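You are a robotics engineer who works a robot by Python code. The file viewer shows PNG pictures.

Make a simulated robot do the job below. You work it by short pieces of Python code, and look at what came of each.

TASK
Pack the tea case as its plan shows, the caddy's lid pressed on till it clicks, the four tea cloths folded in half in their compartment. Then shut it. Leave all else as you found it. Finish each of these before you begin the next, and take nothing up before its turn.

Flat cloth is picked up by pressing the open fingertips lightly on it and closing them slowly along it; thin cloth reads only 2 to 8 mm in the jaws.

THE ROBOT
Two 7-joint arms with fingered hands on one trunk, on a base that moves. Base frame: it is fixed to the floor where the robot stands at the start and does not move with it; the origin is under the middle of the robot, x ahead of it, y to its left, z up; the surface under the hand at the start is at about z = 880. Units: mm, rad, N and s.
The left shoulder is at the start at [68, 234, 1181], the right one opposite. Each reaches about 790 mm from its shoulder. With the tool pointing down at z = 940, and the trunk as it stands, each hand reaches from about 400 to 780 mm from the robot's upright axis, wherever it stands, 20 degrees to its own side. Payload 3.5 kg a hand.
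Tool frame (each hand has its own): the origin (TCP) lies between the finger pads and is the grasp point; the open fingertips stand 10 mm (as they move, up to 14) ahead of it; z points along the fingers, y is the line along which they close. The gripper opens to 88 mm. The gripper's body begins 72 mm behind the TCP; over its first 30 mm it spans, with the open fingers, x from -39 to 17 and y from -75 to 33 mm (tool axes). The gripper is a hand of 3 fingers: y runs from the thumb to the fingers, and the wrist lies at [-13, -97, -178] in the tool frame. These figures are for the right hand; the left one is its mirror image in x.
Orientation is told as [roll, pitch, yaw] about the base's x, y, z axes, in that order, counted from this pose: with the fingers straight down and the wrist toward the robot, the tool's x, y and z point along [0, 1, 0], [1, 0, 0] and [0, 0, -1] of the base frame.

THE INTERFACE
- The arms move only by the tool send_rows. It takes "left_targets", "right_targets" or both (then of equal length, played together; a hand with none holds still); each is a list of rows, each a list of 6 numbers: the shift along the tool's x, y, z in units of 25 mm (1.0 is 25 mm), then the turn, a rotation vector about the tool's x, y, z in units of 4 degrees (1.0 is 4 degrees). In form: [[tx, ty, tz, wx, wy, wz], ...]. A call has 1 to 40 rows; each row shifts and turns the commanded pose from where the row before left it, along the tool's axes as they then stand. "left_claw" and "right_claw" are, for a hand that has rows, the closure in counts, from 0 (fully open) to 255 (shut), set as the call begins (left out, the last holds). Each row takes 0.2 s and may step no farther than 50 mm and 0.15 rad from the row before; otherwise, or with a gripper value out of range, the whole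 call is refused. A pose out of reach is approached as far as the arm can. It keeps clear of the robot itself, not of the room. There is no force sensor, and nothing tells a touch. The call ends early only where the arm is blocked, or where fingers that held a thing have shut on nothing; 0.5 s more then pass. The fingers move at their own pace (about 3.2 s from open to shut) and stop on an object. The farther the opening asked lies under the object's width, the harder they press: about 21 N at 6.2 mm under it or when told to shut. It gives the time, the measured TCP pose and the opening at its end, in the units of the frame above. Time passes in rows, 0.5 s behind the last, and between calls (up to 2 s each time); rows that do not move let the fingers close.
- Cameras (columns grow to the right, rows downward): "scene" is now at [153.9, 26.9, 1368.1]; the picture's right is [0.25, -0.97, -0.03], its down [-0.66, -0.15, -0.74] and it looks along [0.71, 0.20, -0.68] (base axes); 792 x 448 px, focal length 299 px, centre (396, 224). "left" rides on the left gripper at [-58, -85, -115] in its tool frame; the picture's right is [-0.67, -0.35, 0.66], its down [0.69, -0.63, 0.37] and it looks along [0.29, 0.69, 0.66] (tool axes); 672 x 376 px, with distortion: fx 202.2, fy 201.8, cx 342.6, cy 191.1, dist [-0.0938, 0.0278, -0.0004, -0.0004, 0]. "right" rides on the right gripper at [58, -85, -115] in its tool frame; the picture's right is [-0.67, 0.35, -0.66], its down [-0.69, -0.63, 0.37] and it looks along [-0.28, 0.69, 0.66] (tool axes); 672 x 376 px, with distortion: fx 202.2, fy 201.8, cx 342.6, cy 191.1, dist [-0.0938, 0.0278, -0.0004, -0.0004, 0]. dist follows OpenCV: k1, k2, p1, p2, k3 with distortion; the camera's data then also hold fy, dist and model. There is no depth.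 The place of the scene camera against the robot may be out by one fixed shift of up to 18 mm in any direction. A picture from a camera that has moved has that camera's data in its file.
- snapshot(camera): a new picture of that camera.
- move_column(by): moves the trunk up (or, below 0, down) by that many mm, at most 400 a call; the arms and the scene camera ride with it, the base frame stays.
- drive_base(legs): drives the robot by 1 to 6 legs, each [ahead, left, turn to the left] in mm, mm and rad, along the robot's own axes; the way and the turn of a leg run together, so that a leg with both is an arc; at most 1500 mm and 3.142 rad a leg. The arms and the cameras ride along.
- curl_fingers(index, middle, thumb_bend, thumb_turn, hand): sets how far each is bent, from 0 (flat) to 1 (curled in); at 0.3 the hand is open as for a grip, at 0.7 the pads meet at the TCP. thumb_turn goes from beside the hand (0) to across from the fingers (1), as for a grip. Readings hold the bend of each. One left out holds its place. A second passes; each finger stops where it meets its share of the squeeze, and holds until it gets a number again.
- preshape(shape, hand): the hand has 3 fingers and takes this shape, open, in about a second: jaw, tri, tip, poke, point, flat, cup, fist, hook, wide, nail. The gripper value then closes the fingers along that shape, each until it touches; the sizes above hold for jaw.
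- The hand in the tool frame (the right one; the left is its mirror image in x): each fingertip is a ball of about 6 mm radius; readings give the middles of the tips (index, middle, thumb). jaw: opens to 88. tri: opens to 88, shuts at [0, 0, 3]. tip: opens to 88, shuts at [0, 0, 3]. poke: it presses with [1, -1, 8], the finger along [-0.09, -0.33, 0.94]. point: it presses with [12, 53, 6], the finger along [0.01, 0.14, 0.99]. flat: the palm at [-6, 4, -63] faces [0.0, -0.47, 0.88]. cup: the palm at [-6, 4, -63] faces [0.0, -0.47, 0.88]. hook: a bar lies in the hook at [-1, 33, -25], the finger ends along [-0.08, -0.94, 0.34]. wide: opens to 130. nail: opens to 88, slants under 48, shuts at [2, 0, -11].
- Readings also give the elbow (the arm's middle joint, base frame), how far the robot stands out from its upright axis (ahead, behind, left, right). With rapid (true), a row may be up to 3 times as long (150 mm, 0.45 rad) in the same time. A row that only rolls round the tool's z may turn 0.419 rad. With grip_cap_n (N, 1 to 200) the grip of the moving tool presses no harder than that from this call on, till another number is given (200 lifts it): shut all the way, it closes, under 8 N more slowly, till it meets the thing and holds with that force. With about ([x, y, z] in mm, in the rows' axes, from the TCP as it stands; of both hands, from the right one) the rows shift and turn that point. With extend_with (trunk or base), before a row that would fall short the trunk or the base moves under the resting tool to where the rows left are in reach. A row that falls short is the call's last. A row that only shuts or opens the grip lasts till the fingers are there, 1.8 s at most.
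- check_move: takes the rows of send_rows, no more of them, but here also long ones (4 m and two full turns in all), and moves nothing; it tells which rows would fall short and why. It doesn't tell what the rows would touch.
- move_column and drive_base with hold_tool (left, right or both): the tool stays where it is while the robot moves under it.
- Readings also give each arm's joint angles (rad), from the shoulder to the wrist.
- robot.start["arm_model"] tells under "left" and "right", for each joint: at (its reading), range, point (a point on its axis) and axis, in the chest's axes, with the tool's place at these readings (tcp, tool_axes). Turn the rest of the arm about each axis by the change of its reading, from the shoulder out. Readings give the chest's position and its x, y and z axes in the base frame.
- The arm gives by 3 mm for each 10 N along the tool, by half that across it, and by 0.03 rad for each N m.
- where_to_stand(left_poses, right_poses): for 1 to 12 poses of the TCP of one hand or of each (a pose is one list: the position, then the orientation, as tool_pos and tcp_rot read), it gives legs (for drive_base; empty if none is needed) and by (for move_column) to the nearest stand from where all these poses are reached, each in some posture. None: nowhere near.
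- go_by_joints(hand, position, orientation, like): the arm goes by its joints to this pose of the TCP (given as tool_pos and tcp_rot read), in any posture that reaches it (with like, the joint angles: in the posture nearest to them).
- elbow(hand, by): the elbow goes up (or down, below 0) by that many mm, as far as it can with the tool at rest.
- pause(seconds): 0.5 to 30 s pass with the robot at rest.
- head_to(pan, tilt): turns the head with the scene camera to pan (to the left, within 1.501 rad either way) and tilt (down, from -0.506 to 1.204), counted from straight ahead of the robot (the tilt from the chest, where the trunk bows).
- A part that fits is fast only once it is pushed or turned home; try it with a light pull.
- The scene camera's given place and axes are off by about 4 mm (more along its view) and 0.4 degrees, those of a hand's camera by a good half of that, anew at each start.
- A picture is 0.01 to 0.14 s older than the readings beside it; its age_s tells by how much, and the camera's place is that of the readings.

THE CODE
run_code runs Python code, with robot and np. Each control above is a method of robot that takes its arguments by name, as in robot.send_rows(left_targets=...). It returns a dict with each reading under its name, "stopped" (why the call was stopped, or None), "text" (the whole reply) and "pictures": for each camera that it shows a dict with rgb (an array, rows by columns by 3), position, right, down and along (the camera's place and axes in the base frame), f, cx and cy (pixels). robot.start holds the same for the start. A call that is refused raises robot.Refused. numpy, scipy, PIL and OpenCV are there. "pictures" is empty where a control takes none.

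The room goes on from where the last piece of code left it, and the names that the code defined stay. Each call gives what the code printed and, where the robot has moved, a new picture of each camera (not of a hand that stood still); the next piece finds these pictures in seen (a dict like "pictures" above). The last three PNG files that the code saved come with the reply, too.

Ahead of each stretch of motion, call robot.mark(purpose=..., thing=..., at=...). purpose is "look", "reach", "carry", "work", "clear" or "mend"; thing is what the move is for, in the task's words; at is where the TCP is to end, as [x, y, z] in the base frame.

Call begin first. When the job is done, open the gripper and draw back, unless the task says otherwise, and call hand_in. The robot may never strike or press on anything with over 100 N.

Request:
begin()

```text
The code runs in /workdir/runs/start0.
t: 0.0
left_tool_pos: [428.8, 240.6, 1208.1]
left_tcp_rot: [-0.002, 0.002, 0.0]
left_width: 87.6
left_shape: jaw
left_bend: [0.3, 0.3, 0.3, 0.97]
left_fingertips: [[-5.3, 48.8, 2.3], [9.1, 50.5, 2.6], [-0.2, -49.5, 0.5]]
left_joint angles: [1.621, 1.491, -0.756, 2.136, 2.231, -2.012, 1.723]
left_elbow: [208.0, 486.0, 1272.0]
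right_tool_pos: [395.7, -84.2, 1218.7]
right_tcp_rot: [-0.002, 0.0, 0.003]
right_width: 87.6
right_shape: jaw
right_bend: [0.3, 0.3, 0.3, 0.97]
right_fingertips: [[4.9, 49.4, 2.2], [-9.7, 49.9, 2.6], [0.5, -50.3, 1.0]]
right_joint angles: [2.234, 1.126, -1.292, 2.126, -2.1, 1.902, -2.25]
right_elbow: [259.0, -381.0, 1369.0]
trunk travel left (down, up): [-244.0, 211.0]
robot x, y, heading: [-1.3, -1.7, -0.002]
stands out: [490.0, 230.0, 550.0, 440.0]
chest position: [8.7, 0.7, 1167.6]
chest axes: [[0.9927, -0.0001, -0.1208], [0.0, 1.0, -0.0006], [0.1208, 0.0006, 0.9927]]
head pan, tilt: [0.255, 0.625]
at 0 s; pictures: scene, right, left
```

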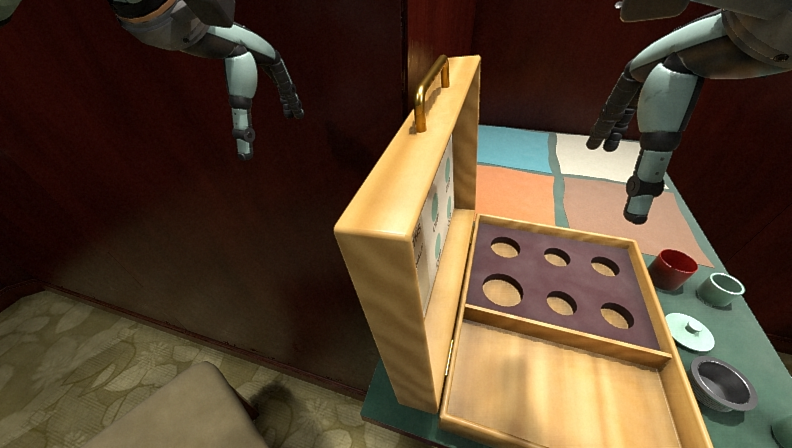

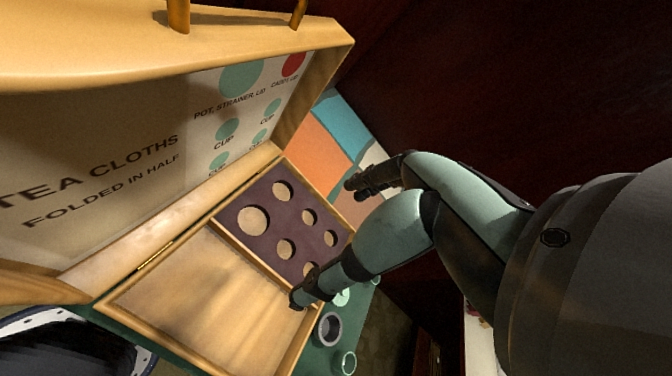

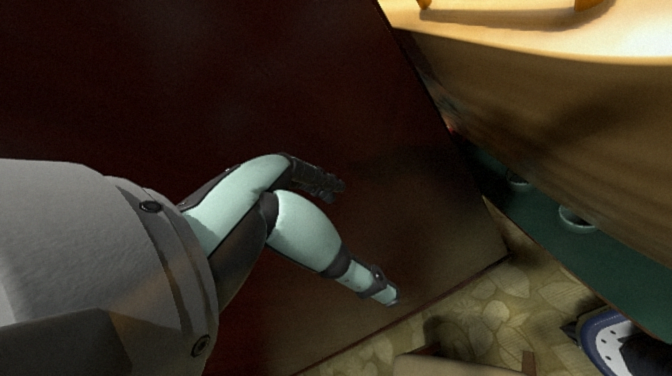

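```python
from PIL import Image
import numpy as np, cv2, os
print(os.getcwd())
print(robot.start.keys())
for k,p in robot.start['pictures'].items():
    print(k,{a:(b if a!='rgb' else b.shape) for a,b in p.items()})
    Image.fromarray(p['rgb']).resize((p['rgb'].shape[1]*2,p['rgb'].shape[0]*2),Image.LANCZOS).save(f's0_{k}.png')
print(robot.start['arm_model'])
print(robot.start['text'])
```

```text
/workdir/runs/start0
dict_keys(['stopped', 'text', 't', 'left_tool_pos', 'left_tcp_rot', 'left_width', 'left_shape', 'left_bend', 'left_fingertips', 'left_joint angles', 'left_elbow', 'right_tool_pos', 'right_tcp_rot', 'right_width', 'right_shape', 'right_bend', 'right_fingertips', 'right_joint angles', 'right_elbow', 'trunk travel left (down, up)', 'robot x, y, heading', 'stands out', 'chest position', 'chest axes', 'head pan, tilt', 'pictures', 'arm_model'])
scene {'position': array([ 153.9,   26.9, 1368.1]), 'right': array([ 0.2504, -0.9677, -0.0299]), 'down': array([-0.6596, -0.1479, -0.7369]), 'along': array([ 0.7087,  0.2042, -0.6753]), 'f': 299.4, 'cx': 396.0, 'cy': 224.0, 'age_s': 0.038, 'rgb': (448, 792, 3)}
right {'position': array([ 310.4,  -24.6, 1333.3]), 'right': array([ 0.3507, -0.6671,  0.6573]), 'down': array([-0.6262, -0.6889, -0.3651]), 'along': array([ 0.6964, -0.2835, -0.6593]), 'f': 202.2, 'cx': 342.6, 'cy': 191.1, 'fy': 201.8, 'dist': array([-0.0938,  0.0278, -0.0004, -0.0004,  0.    ]), 'model': 'radial', 'age_s': 0.041, 'rgb': (376, 672, 3)}
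left {'position': array([ 343.4,  183.1, 1323.4]), 'right': array([-0.3492, -0.672 , -0.653 ]), 'down': array([-0.6309,  0.6839, -0.3665]), 'along': array([ 0.6928,  0.2841, -0.6628]), 'f': 202.2, 'cx': 342.6, 'cy': 191.1, 'fy': 201.8, 'dist': array([-0.0938,  0.0278, -0.0004, -0.0004,  0.    ]), 'model': 'radial', 'age_s': 0.016, 'rgb': (376, 672, 3)}
{'left': {'at': [1.62193, 1.49103, -0.75555, 2.13628, 2.23105, -2.01236, 1.72334], 'range': [[-1.15192, 2.96706], [-0.40143, 2.56563], [-2.56563, 2.56563], [0.03491, 2.51327], [-2.86234, 2.86234], [-2.86234, 2.86234], [-3.00197, 3.00197]], 'point': [[36.9, 172.3, 1.0], [56.7, 233.5, 21.1], [90.1, 313.1, 47.7], [185.2, 485.5, 128.5], [231.4, 420.4, 181.7], [291.0, 251.8, 258.0], [329.1, 251.8, 218.4]], 'axis': [[0.0008, -0.9552, -0.2961], [-0.0536, -0.2957, 0.9538], [-0.3693, -0.8816, -0.2941], [0.712, -0.0651, -0.6992], [-0.3063, 0.8672, -0.3926], [-0.9635, 0.1307, -0.2338], [-0.6939, -0.0001, 0.7201]], 'slides': [False, False, False, False, False, False, False], 'tcp': [408.6, 239.1, 93.2], 'tool_axes': [[-0.0008, 1.0, -0.0006], [0.9927, 0.0008, 0.1208], [0.1208, -0.0005, -0.9927]]}, 'right': {'at': [2.23489, 1.12504, -1.29224, 2.12529, -2.09893, 1.90328, -2.24886], 'range': [[-1.15192, 2.96706], [-0.40143, 2.56563], [-2.56563, 2.56563], [0.03491, 2.51327], [-2.86234, 2.86234], [-2.86234, 2.86234], [-3.00197, 3.00197]], 'point': [[36.9, -173.7, 0.8], [52.5, -231.6, 31.6], [100.6, -283.9, 87.4], [224.1, -382.3, 230.0], [247.3, -292.8, 255.5], [256.5, -98.8, 263.6], [294.8, -98.6, 224.1]], 'axis': [[-0.0007, -0.9555, 0.2949], [0.6182, -0.2322, -0.7509], [0.5328, -0.5786, 0.6176], [-0.7533, 0.0083, 0.6576], [0.0473, 0.998, 0.0416], [-0.1383, 0.5423, -0.8288], [0.696, 0.0024, -0.718]], 'slides': [False, False, False, False, False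, False, False], 'tcp': [374.6, -85.7, 99.1], 'tool_axes': [[-0.004, 1.0, -0.0005], [0.9923, 0.004, 0.1237], [0.1237, 0.0, -0.9923]]}}
t: 0.0
left_tool_pos: [428.8, 240.6, 1208.1]
left_tcp_rot: [-0.002, 0.002, 0.0]
left_width: 87.6
left_shape: jaw
left_bend: [0.3, 0.3, 0.3, 0.97]
left_fingertips: [[-5.3, 48.8, 2.3], [9.1, 50.5, 2.6], [-0.2, -49.5, 0.5]]
left_joint angles: [1.621, 1.491, -0.756, 2.136, 2.231, -2.012, 1.723]
left_elbow: [208.0, 486.0, 1272.0]
right_tool_pos: [395.7, -84.2, 1218.7]
right_tcp_rot: [-0.002, 0.0, 0.003]
right_width: 87.6
right_shape: jaw
right_bend: [0.3, 0.3, 0.3, 0.97]
right_fingertips: [[4.9, 49.4, 2.2], [-9.7, 49.9, 2.6], [0.5, -50.3, 1.0]]
right_joint angles: [2.234, 1.126, -1.292, 2.126, -2.1, 1.902, -2.25]
right_elbow: [259.0, -381.0, 1369.0]
trunk travel left (down, up): [-244.0, 211.0]
robot x, y, heading: [-1.3, -1.7, -0.002]
stands out: [490.0, 230.0, 550.0, 440.0]
chest position: [8.7, 0.7, 1167.6]
chest axes: [[0.9927, -0.0001, -0.1208], [0.0, 1.0, -0.0006], [0.1208, 0.0006, 0.9927]]
head pan, tilt: [0.255, 0.625]
at 0 s; pictures: s0_scene.png, s0_right.png, s0_left.png
```

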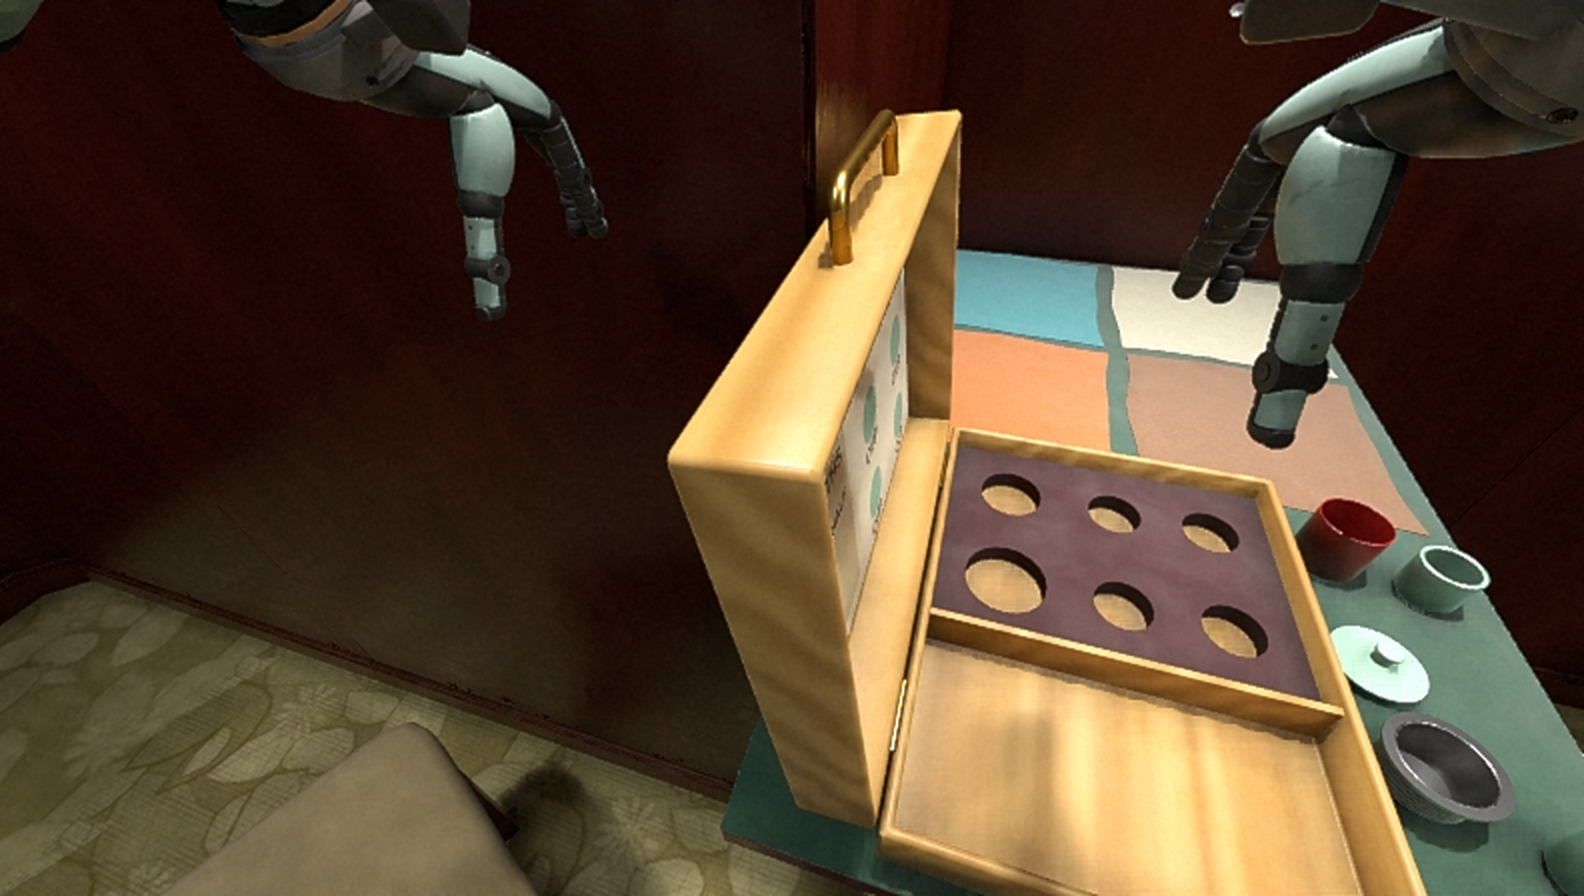

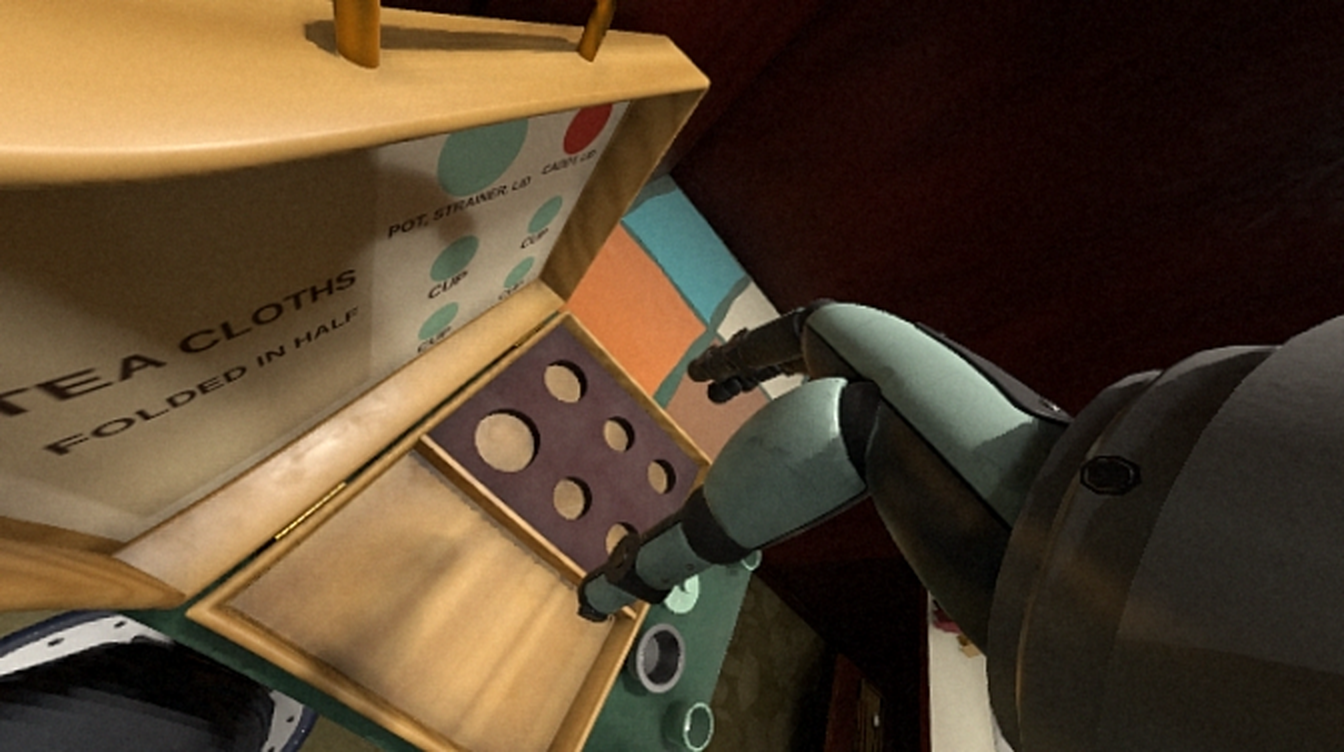

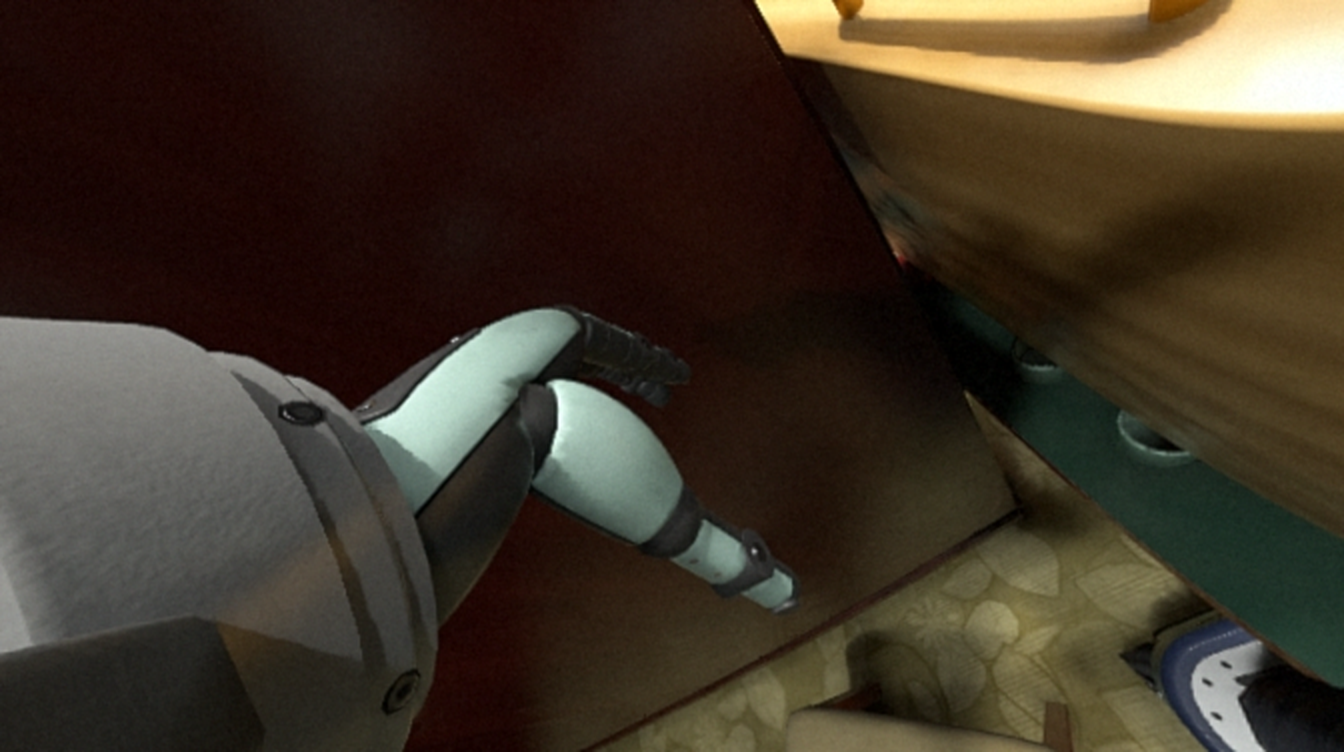

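```python
import pickle
LOG=[]
def keep(p,name,scale=2):
    PICS[name]=p
    im=Image.fromarray(p['rgb']); 
    if scale: im.resize((im.width*scale,im.height*scale),Image.LANCZOS).save(name+'.png')
PICS={}
for k,p in robot.start['pictures'].items(): PICS['s0_'+k]=p
robot.mark(purpose='look',thing='things on the table',at=[395.7,-84.2,1218.7])
r=robot.head_to(pan=-0.45,tilt=0.85)
print(r['text'])
print(r['pictures'].keys())
p=robot.snapshot(camera='scene')['pictures']['scene'] if 'scene' not in r['pictures'] else r['pictures']['scene']
keep(p,'h1')
```

```text
t: 1.5
left_tool_pos: [428.7, 240.3, 1207.9]
left_tcp_rot: [-0.002, 0.004, 0.0]
left_width: 87.6
left_shape: jaw
left_bend: [0.3, 0.3, 0.3, 0.97]
left_fingertips: [[-5.3, 48.8, 2.3], [9.1, 50.5, 2.6], [-0.2, -49.5, 0.5]]
left_joint angles: [1.621, 1.491, -0.756, 2.136, 2.232, -2.012, 1.724]
left_elbow: [208.0, 486.0, 1272.0]
right_tool_pos: [395.8, -84.4, 1218.7]
right_tcp_rot: [-0.002, 0.0, 0.003]
right_width: 87.6
right_shape: jaw
right_bend: [0.3, 0.3, 0.3, 0.97]
right_fingertips: [[4.9, 49.4, 2.2], [-9.7, 49.9, 2.6], [0.5, -50.3, 1.0]]
right_joint angles: [2.236, 1.126, -1.293, 2.124, -2.098, 1.904, -2.25]
right_elbow: [259.0, -381.0, 1369.0]
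trunk travel left (down, up): [-244.0, 211.0]
robot x, y, heading: [-1.3, -1.7, -0.002]
stands out: [490.0, 230.0, 550.0, 440.0]
chest position: [8.7, 0.7, 1167.6]
chest axes: [[0.9927, -0.0001, -0.1207], [0.0, 1.0, -0.0006], [0.1207, 0.0006, 0.9927]]
head pan, tilt: [-0.449, 0.85]
dict_keys([])
at 1 s; pictures: scene, h1.png
```

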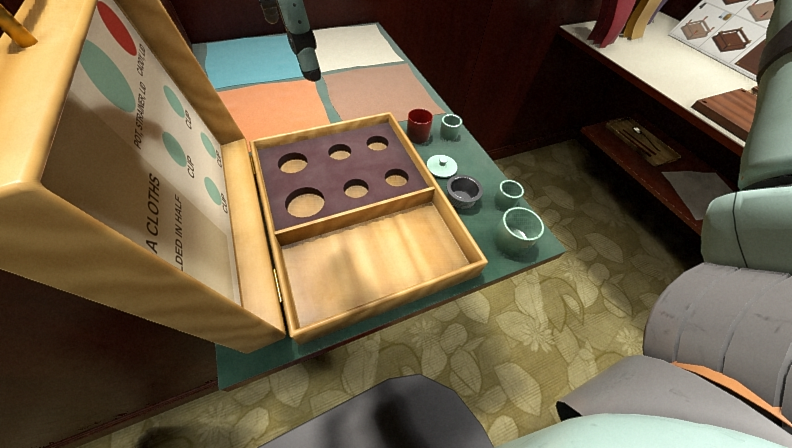

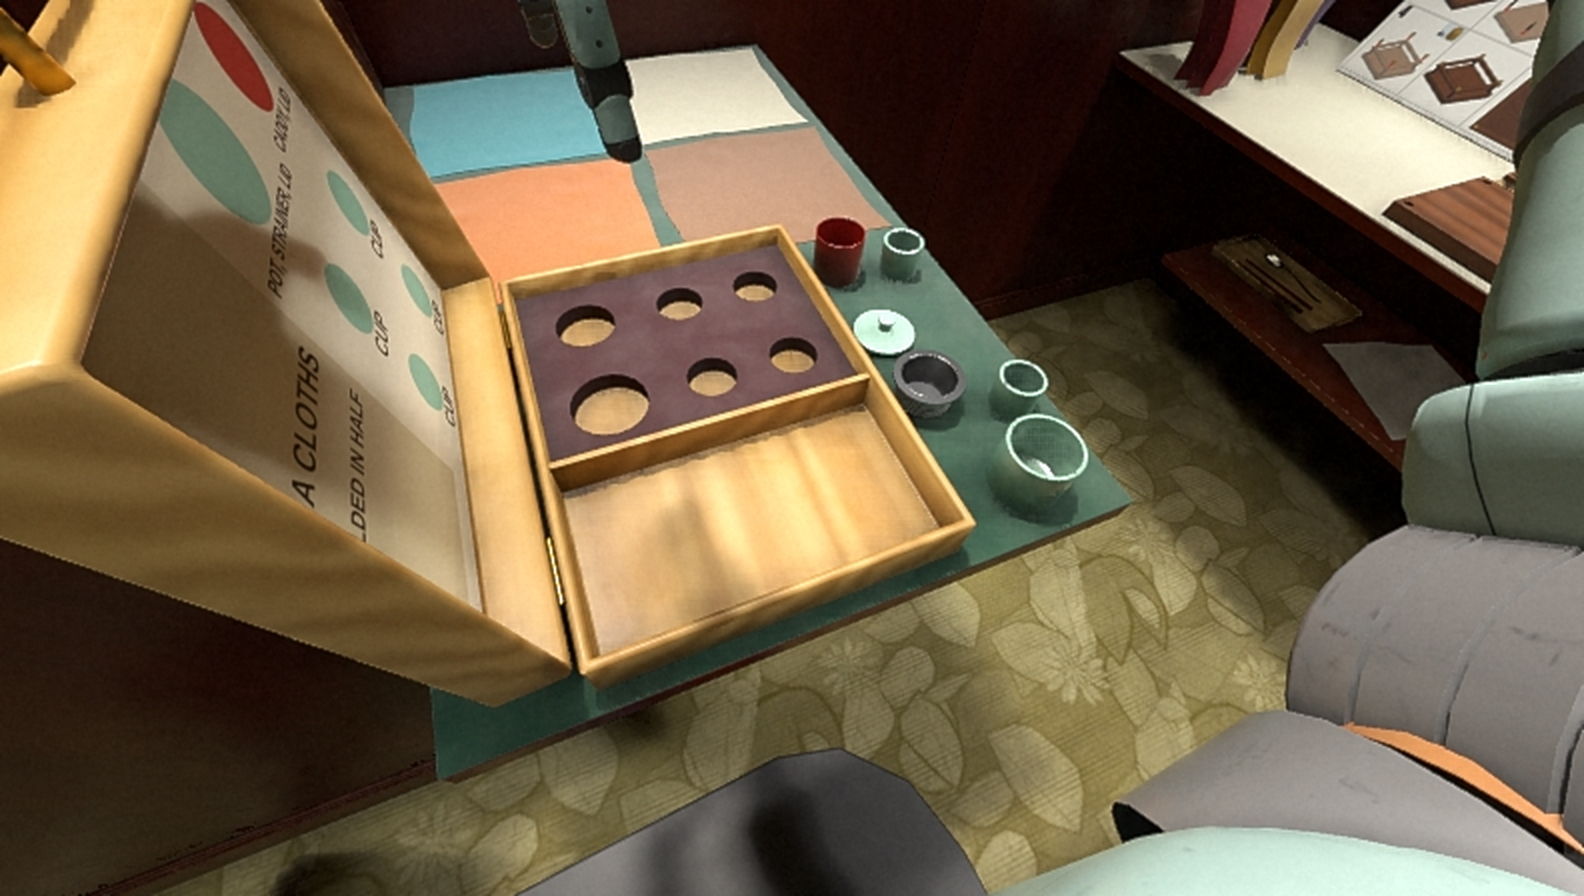

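```python
from scipy.spatial.transform import Rotation as Rot
from scipy.optimize import least_squares
np.set_printoptions(precision=1,suppress=True,linewidth=150)
def ray(p,u,v):
    if 'dist' in p and p.get('dist') is not None:
        K=np.array([[p['f'],0,p['cx']],[0,p.get('fy',p['f']),p['cy']],[0,0,1]])
        x,y=cv2.undistortPointsIter(np.array([[[u,v]]],float),K,np.array(p['dist']),None,None,(3,100,1e-9))[0,0]
    else:
        x=(u-p['cx'])/p['f']; y=(v-p['cy'])/p['f']
    d=x*np.array(p['right'])+y*np.array(p['down'])+np.array(p['along'])
    return np.array(p['position'],float),d/np.linalg.norm(d)
def onz(p,u,v,z):
    o,d=ray(p,u,v); return o+d*(z-o[2])/d[2]
def proj(p,P):
    P=np.atleast_2d(np.array(P,float))-np.array(p['position'])
    X=P@np.array(p['right']);Y=P@np.array(p['down']);Z=P@np.array(p['along'])
    x=X/Z;y=Y/Z
    if 'dist' in p and p.get('dist') is not None:
        k1,k2,p1,p2,k3=p['dist']; r2=x*x+y*y; g=1+k1*r2+k2*r2*r2+k3*r2**3
        x,y=x*g+2*p1*x*y+p2*(r2+2*x*x), y*g+p1*(r2+2*y*y)+2*p2*x*y
    return np.stack([p['cx']+p['f']*x,p['cy']+p.get('fy',p['f'])*y],1)
def tri(obs):
    A=np.zeros((3,3));b=np.zeros(3);rs=[]
    for p,u,v in obs:
        o,d=ray(p,u,v);M=np.eye(3)-np.outer(d,d);A+=M;b+=M@o;rs.append((o,M))
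    X=np.linalg.solve(A,b)
    return X,[round(float(np.linalg.norm(M@(X-o))),1) for o,M in rs]
def crop(p,box,name,s=6,gain=1.0,grid=20,pts=None,gamma=1.0):
    from PIL import ImageDraw
    x0,y0,x1,y1=box
    a=(np.clip(p['rgb'].astype(float)*gain/255,0,1)**gamma*255).astype(np.uint8)
    im=Image.fromarray(a).crop(box).resize(((x1-x0)*s,(y1-y0)*s),Image.BICUBIC)
    d=ImageDraw.Draw(im)
    if grid:
        for x in range((x0//grid+1)*grid,x1,grid):
            d.line([((x-x0+.5)*s,0),((x-x0+.5)*s,8)],fill=(255,255,0)); d.text(((x-x0+.5)*s+2,8),str(x),fill=(255,255,0))
        for y in range((y0//grid+1)*grid,y1,grid):
            d.line([(0,(y-y0+.5)*s),(8,(y-y0+.5)*s)],fill=(255,255,0)); d.text((10,(y-y0+.5)*s-5),str(y),fill=(255,255,0))
    if pts is not None:
        for q in pts:
            X=(q[0]-x0+.5)*s;Y=(q[1]-y0+.5)*s
            d.ellipse([X-1.5,Y-1.5,X+1.5,Y+1.5],fill=(255,0,255))
    im.save(name+'.png')
S0=PICS['s0_scene'];R0=PICS['s0_right'];L0=PICS['s0_left'];H1=PICS['h1']
print({a:b for a,b in H1.items() if a!='rgb'})
pp={'potHole':[(S0,503,290),(H1,305,202),(R0,253.5,220)],
'cadHole':[(S0,505.5,247),(H1,292.5,163),(R0,283,190.5)],
'c1':[(S0,557,257),(H1,339.5,152),(R0,309.5,217)],
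'c2':[(S0,605,266),(H1,377.5,143),(R0,331,238)],
'c3':[(S0,562,303),(H1,356,188),(R0,286,249)],
'corner_nl':[(S0,441,417),(H1,293,337),(R0,94,306)],
'strainer':[(S0,724,384),(H1,464.5,189),(R0,329.5,329)],
'lidtopnear':[(S0,411,238),(H1,40,184)],
'lidtopfar':[(S0,480,56),(R0,354,42)],
'handlefar':[(S0,446,86),(R0,293,28),(L0,424,8)],
}
for k,o in pp.items(): print(k,*tri(o))
crop(L0,(400,100,660,300),'c',s=5,gamma=0.6)
```

```text
{'position': array([ 133.2,  -38.7, 1348.5]), 'right': array([-0.4, -0.9,  0.1]), 'down': array([-0.8,  0.3, -0.6]), 'along': array([ 0.5, -0.3, -0.8]), 'f': 299.4, 'cx': 396.0, 'cy': 224.0, 'age_s': 0.036}
potHole [481.8 -58.3 944.7] [2.5, 1.0, 1.6]
cadHole [575.7 -62.5 951.1] [1.3, 0.5, 0.9]
c1 [ 573.1 -151.3  949.1] [2.5, 0.7, 2.8]
c2 [ 573.6 -230.8  944.7] [3.0, 1.6, 4.2]
c3 [ 479.7 -148.9  942.1] [3.4, 1.1, 3.3]
corner_nl [274.7  15.5 938.3] [2.6, 2.6, 1.2]
strainer [ 402.8 -333.   936.6] [5.9, 2.4, 6.6]
lidtopnear [ 268.3   51.4 1250.6] [0.2, 0.2]
lidtopfar [ 624.1   31.7 1251.4] [6.2, 6.2]
handlefar [ 536.    69.8 1233.9] [10.5, 2.6, 8.0]
at 1 s; pictures: c.png
```

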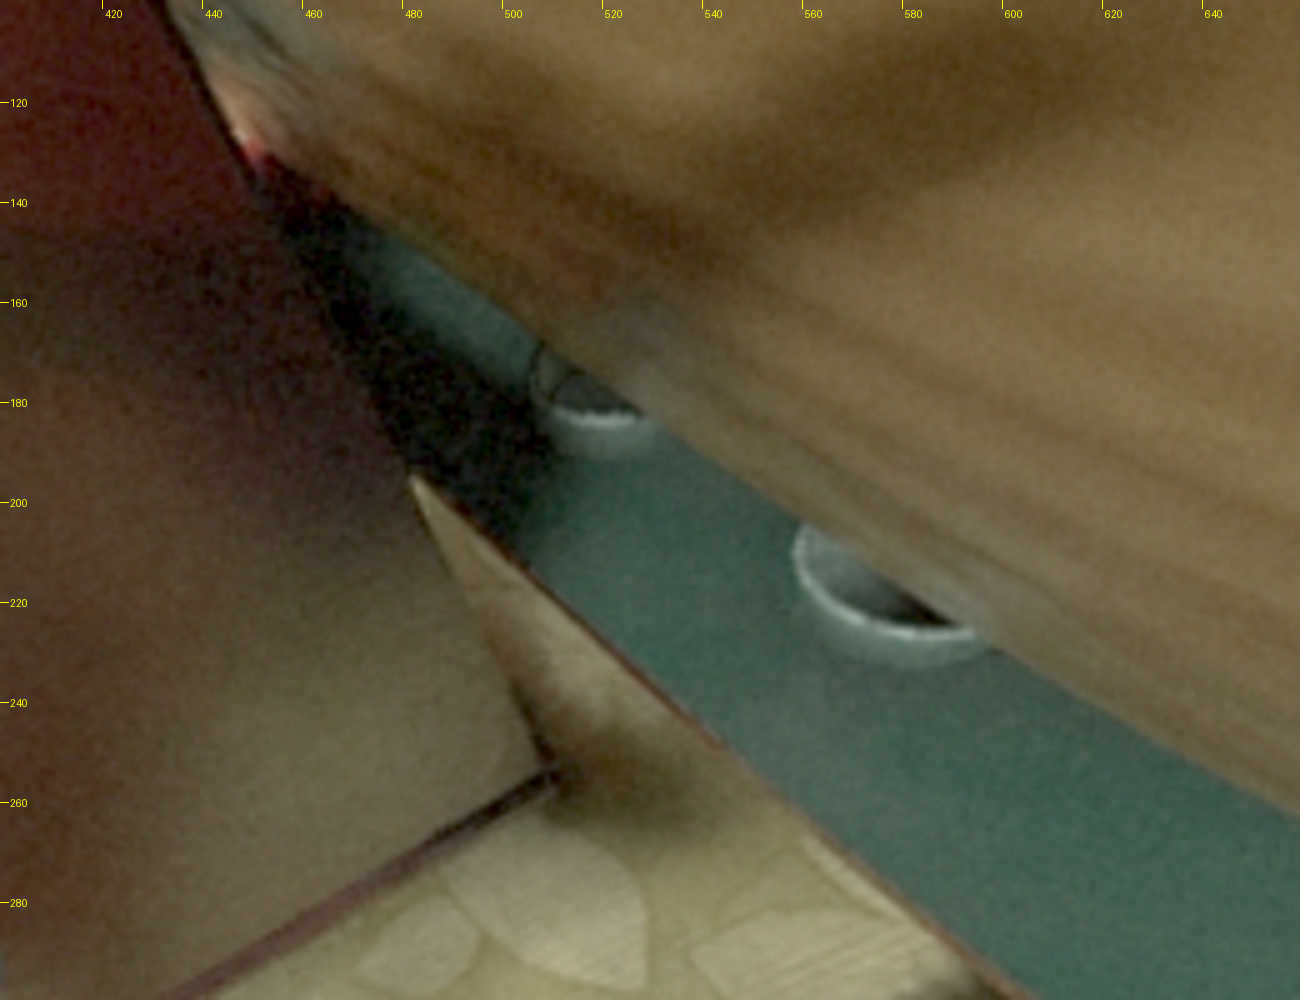

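```python
np.set_printoptions(precision=3,suppress=True,linewidth=150)
for z in (880,900,925):
  print('z',z)
  for n,uv in dict(cupA=(578,210),cupB=(519,174),red=(450,130),tabedge1=(482,195),tabedge2=(600,297),lidedge1=(460,135),lidedge2=(660,263)).items():
    print(n,onz(L0,*uv,z).round())
for z in (880,890,900):
  print('H1 z',z)
  for n,uv in dict(tab_nl=(219,388),tab_nr=(565,251),tab_fr=(379,22),tab_fl=(192,44),case_nr_bot=(482,275),case_nl_bot=(297,343)).items():
    print(n,onz(H1,*uv,z).round())
print('tab nl',tri([(H1,219,388),(S0,361,415)]))
print('cloth cross',tri([(H1,320,76),(S0,558,174),(R0,355,165)]))
print('cloth far right',tri([(H1,441,113),(S0,713,266)]))
print(onz(L0,512,257,0), onz(S0,45,287,0), onz(S0,363,397,0), onz(H1,495,160,0), onz(H1,572,140,0))
```

```text
z 880
cupA [397.  39. 880.]
cupB [496.  39. 880.]
red [685.  37. 880.]
tabedge1 [510. 111. 880.]
tabedge2 [307. 120. 880.]
lidedge1 [653.  35. 880.]
lidedge2 [316.  49. 880.]
z 900
cupA [395.  45. 900.]
cupB [489.  45. 900.]
red [669.  43. 900.]
tabedge1 [503. 114. 900.]
tabedge2 [309. 123. 900.]
lidedge1 [639.  41. 900.]
lidedge2 [317.  56. 900.]
z 925
cupA [392.  54. 925.]
cupB [480.  54. 925.]
red [650.  52. 925.]
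tabedge1 [493. 118. 925.]
tabedge2 [311. 126. 925.]
lidedge1 [622.  50. 925.]
lidedge2 [319.  63. 925.]
H1 z 880
tab_nl [271. 132. 880.]
tab_nr [ 238. -466.  880.]
tab_fr [1246. -531.  880.]
tab_fl [1278.   82.  880.]
case_nr_bot [ 262. -294.  880.]
case_nl_bot [284.  23. 880.]
H1 z 890
tab_nl [268. 128. 890.]
tab_nr [ 236. -457.  890.]
tab_fr [1222. -520.  890.]
tab_fl [1254.   79.  890.]
case_nr_bot [ 259. -288.  890.]
case_nl_bot [281.  22. 890.]
H1 z 900
tab_nl [265. 125. 900.]
tab_nr [ 234. -448.  900.]
tab_fr [1198. -510.  900.]
tab_fl [1230.   76.  900.]
case_nr_bot [ 256. -283.  900.]
case_nl_bot [278.  21. 900.]
tab nl (array([251.255, 109.435, 943.318]), [1.2, 1.2])
cloth cross (array([ 877.961, -198.014,  932.143]), [7.4, 4.1, 7.9])
cloth far right (array([ 576.828, -376.811,  978.017]), [1.0, 1.0])
[497.136 107.338   0.   ] [ 629.285 2276.183    0.   ] [527.727 307.798   0.   ] [ 1162.221 -1341.205     0.   ] [ 1116.828 -1995.441     0.   ]
at 1 s; pictures: none, as the robot has not moved
```

```python
def snap(cam,name,scale=2):
    p=robot.snapshot(camera=cam)['pictures'][cam]; keep(p,name,scale); return p
robot.mark(purpose='look',thing='floor beside the table',at=[395.7,-84.2,1218.7])
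r=robot.head_to(pan=-1.2,tilt=0.6)
H2=snap('scene','h2')
print({a:b for a,b in H2.items() if a!='rgb'})
```

```text
{'position': array([  92.4,  -96.5, 1378.3]), 'right': array([-0.926, -0.361,  0.113]), 'down': array([-0.302,  0.526, -0.795]), 'along': array([ 0.228, -0.77 , -0.596]), 'f': 299.4, 'cx': 396.0, 'cy': 224.0, 'age_s': 0.03}
at 3 s; pictures: scene, h2.png
```

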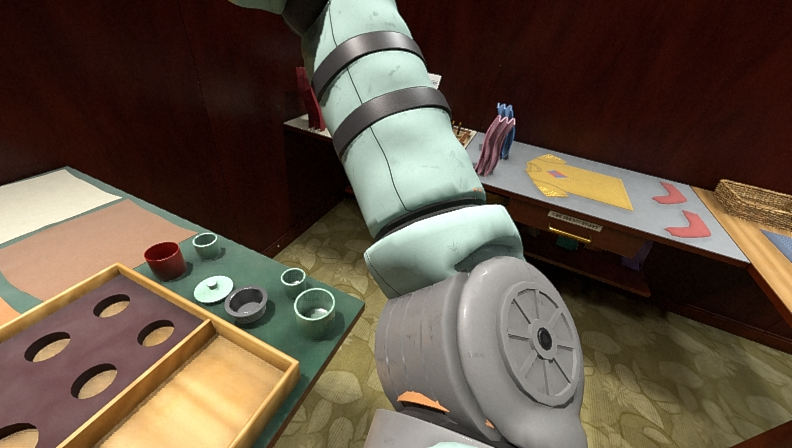

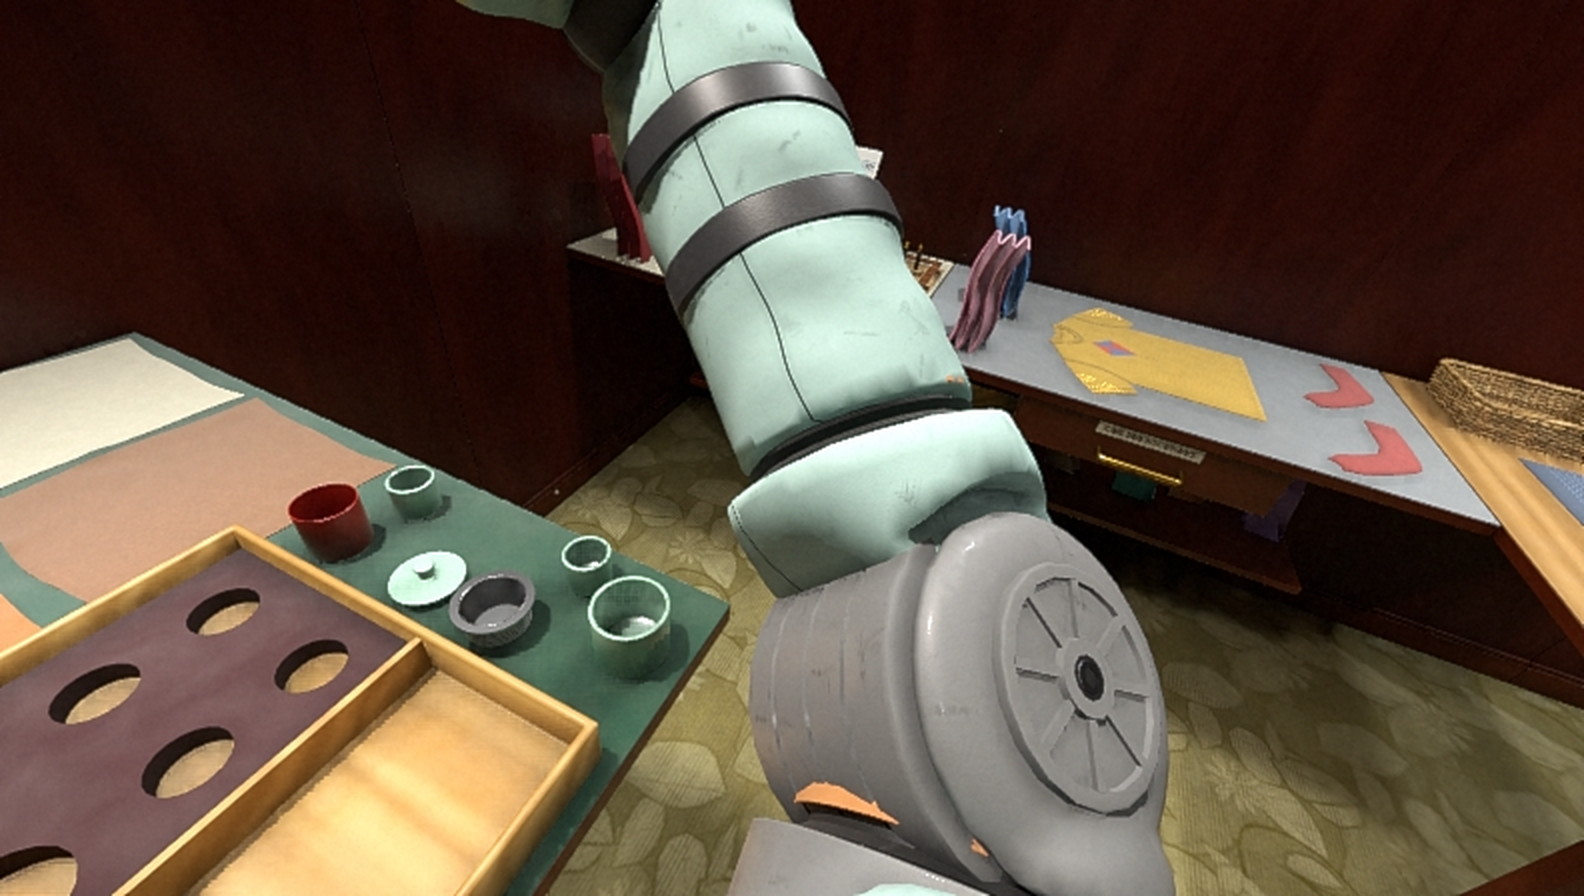

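```python
print('desk corner',tri([(H1,559,26),(H2,284,123)]))
for z in (750,800,880):
  print(z,[onz(H2,*uv,z).round() for uv in [(284,123),(480,177),(750,261),(792,310)]])
print('floor',[onz(H2,*uv,0).round() for uv in [(274,257),(345,198),(600,308),(790,355)]])
print('tab nr',tri([(H1,565,251),(H2,365,301)]), 'tab fr',tri([(H1,379,22),(H2,67,166)]))
print('potHole',tri([(S0,503,290),(H1,305,202)]))
print('c2',tri([(S0,605,266),(H2,111.5,305.5)]))
print('strainer',tri([(S0,724,384),(H2,246,301)]))
print('knob',tri([(S0,693,325),(H2,212,282)]))
robot.mark(purpose='look',thing='things behind the lid',at=[428.8,240.6,1208.1])
r=robot.head_to(pan=0.9,tilt=0.9)
H3=snap('scene','h3')
print({a:b for a,b in H3.items() if a!='rgb'})
```

```text
desk corner (array([ 1169.114, -1390.393,   790.113]), [0.7, 0.7])
750 [array([ 1241., -1477.,   750.]), array([  114., -1461.,   750.]), array([ -921., -1365.,   750.]), array([ -916., -1117.,   750.])]
800 [array([ 1149., -1367.,   800.]), array([  113., -1352.,   800.]), array([ -840., -1264.,   800.]), array([ -836., -1036.,   800.])]
880 [array([ 1003., -1192.,   880.]), array([  110., -1179.,   880.]), array([ -711., -1103.,   880.]), array([-707., -906.,  880.])]
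floor [array([ 1173., -1164.,     0.]), array([ 1132., -2001.,     0.]), array([ -814., -1710.,     0.]), array([-1853., -1856.,     0.])]
tab nr (array([ 232.638, -439.784,  910.33 ]), [1.6, 1.6]) tab fr (array([1069.588, -452.885,  954.197]), [0.0, 0.0])
potHole (array([466.125, -56.566, 963.12 ]), [0.6, 0.6])
c2 (array([ 561.014, -226.299,  957.3  ]), [0.5, 0.5])
strainer (array([ 382.925, -311.716,  970.483]), [1.4, 1.4])
knob (array([ 481.771, -332.168,  944.402]), [1.2, 1.2])
{'position': array([ 105.4,   69.4, 1347.3]), 'right': array([ 0.778, -0.621, -0.094]), 'down': array([-0.558, -0.614, -0.558]), 'along': array([ 0.289,  0.487, -0.824]), 'f': 299.4, 'cx': 396.0, 'cy': 224.0, 'age_s': 0.021}
at 5 s; pictures: scene, h3.png
```

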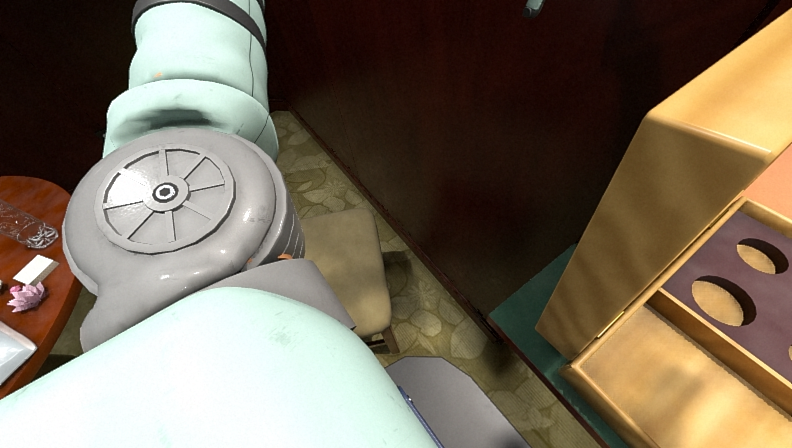

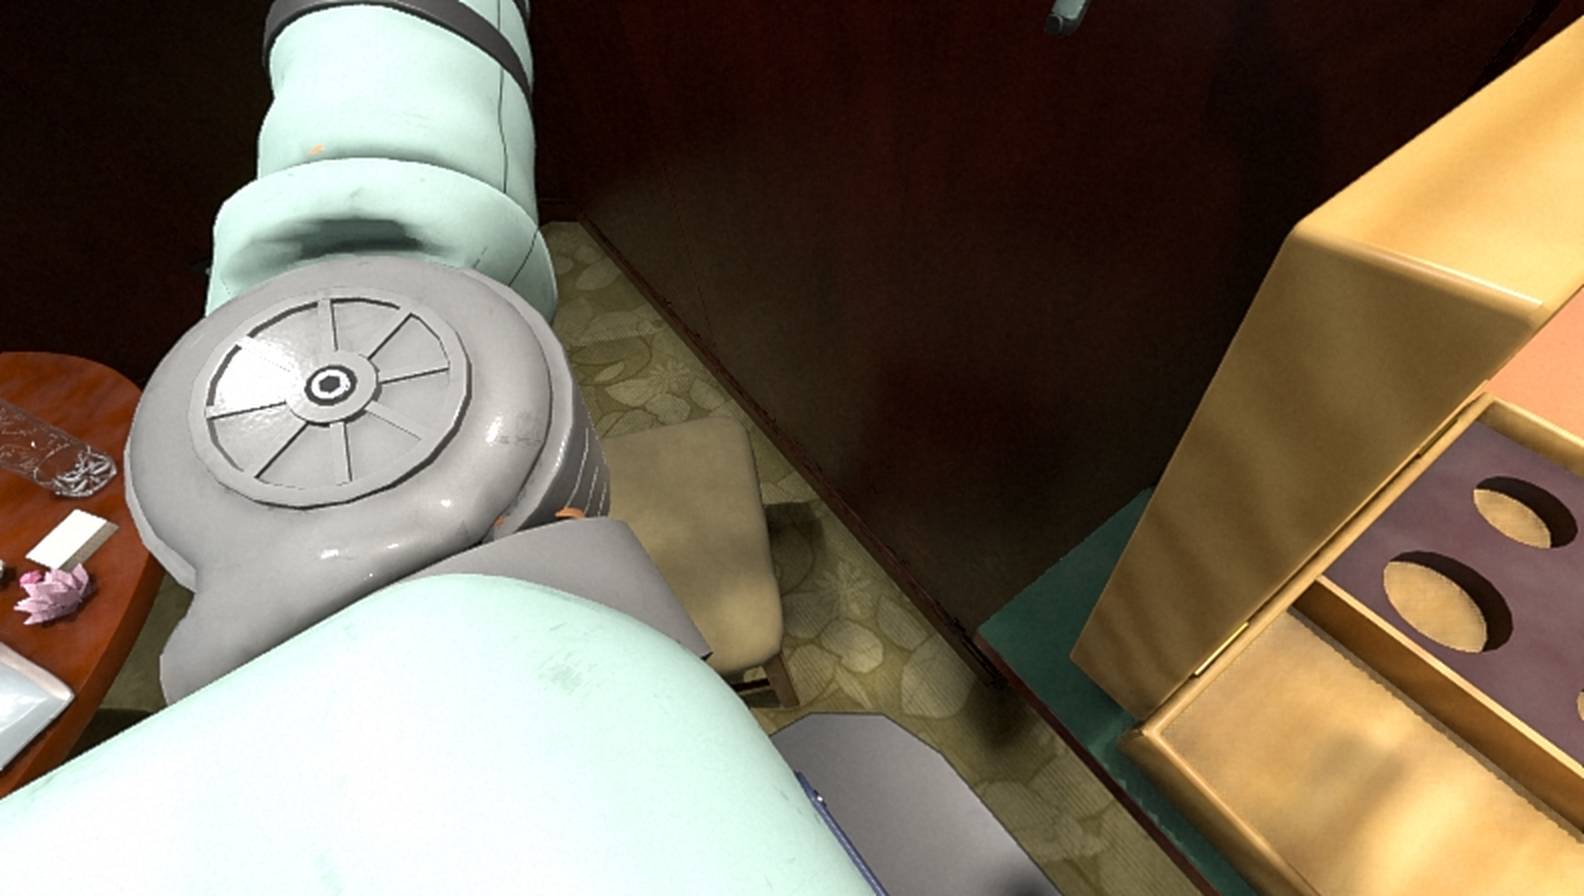

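```python
def avg(cam,name,n=6,scale=2):
    ps=[robot.snapshot(camera=cam)['pictures'][cam] for i in range(n)]
    p=dict(ps[-1]); p['rgb']=np.mean([q['rgb'].astype(float) for q in ps],0).round().astype(np.uint8)
    keep(p,name,scale); return p
L1=avg('left','l1',8,0)
R1=avg('right','r1',8,0)
crop(L1,(400,60,660,280),'c',s=5,gamma=0.5,gain=1.3)
crop(R1,(0,0,400,376),'c2',s=3,gamma=0.8)
crop(L1,(0,0,672,376),'c3',s=2,gamma=0.5,grid=50)
```

```text
at 5 s; pictures: c.png, c2.png, c3.png
```

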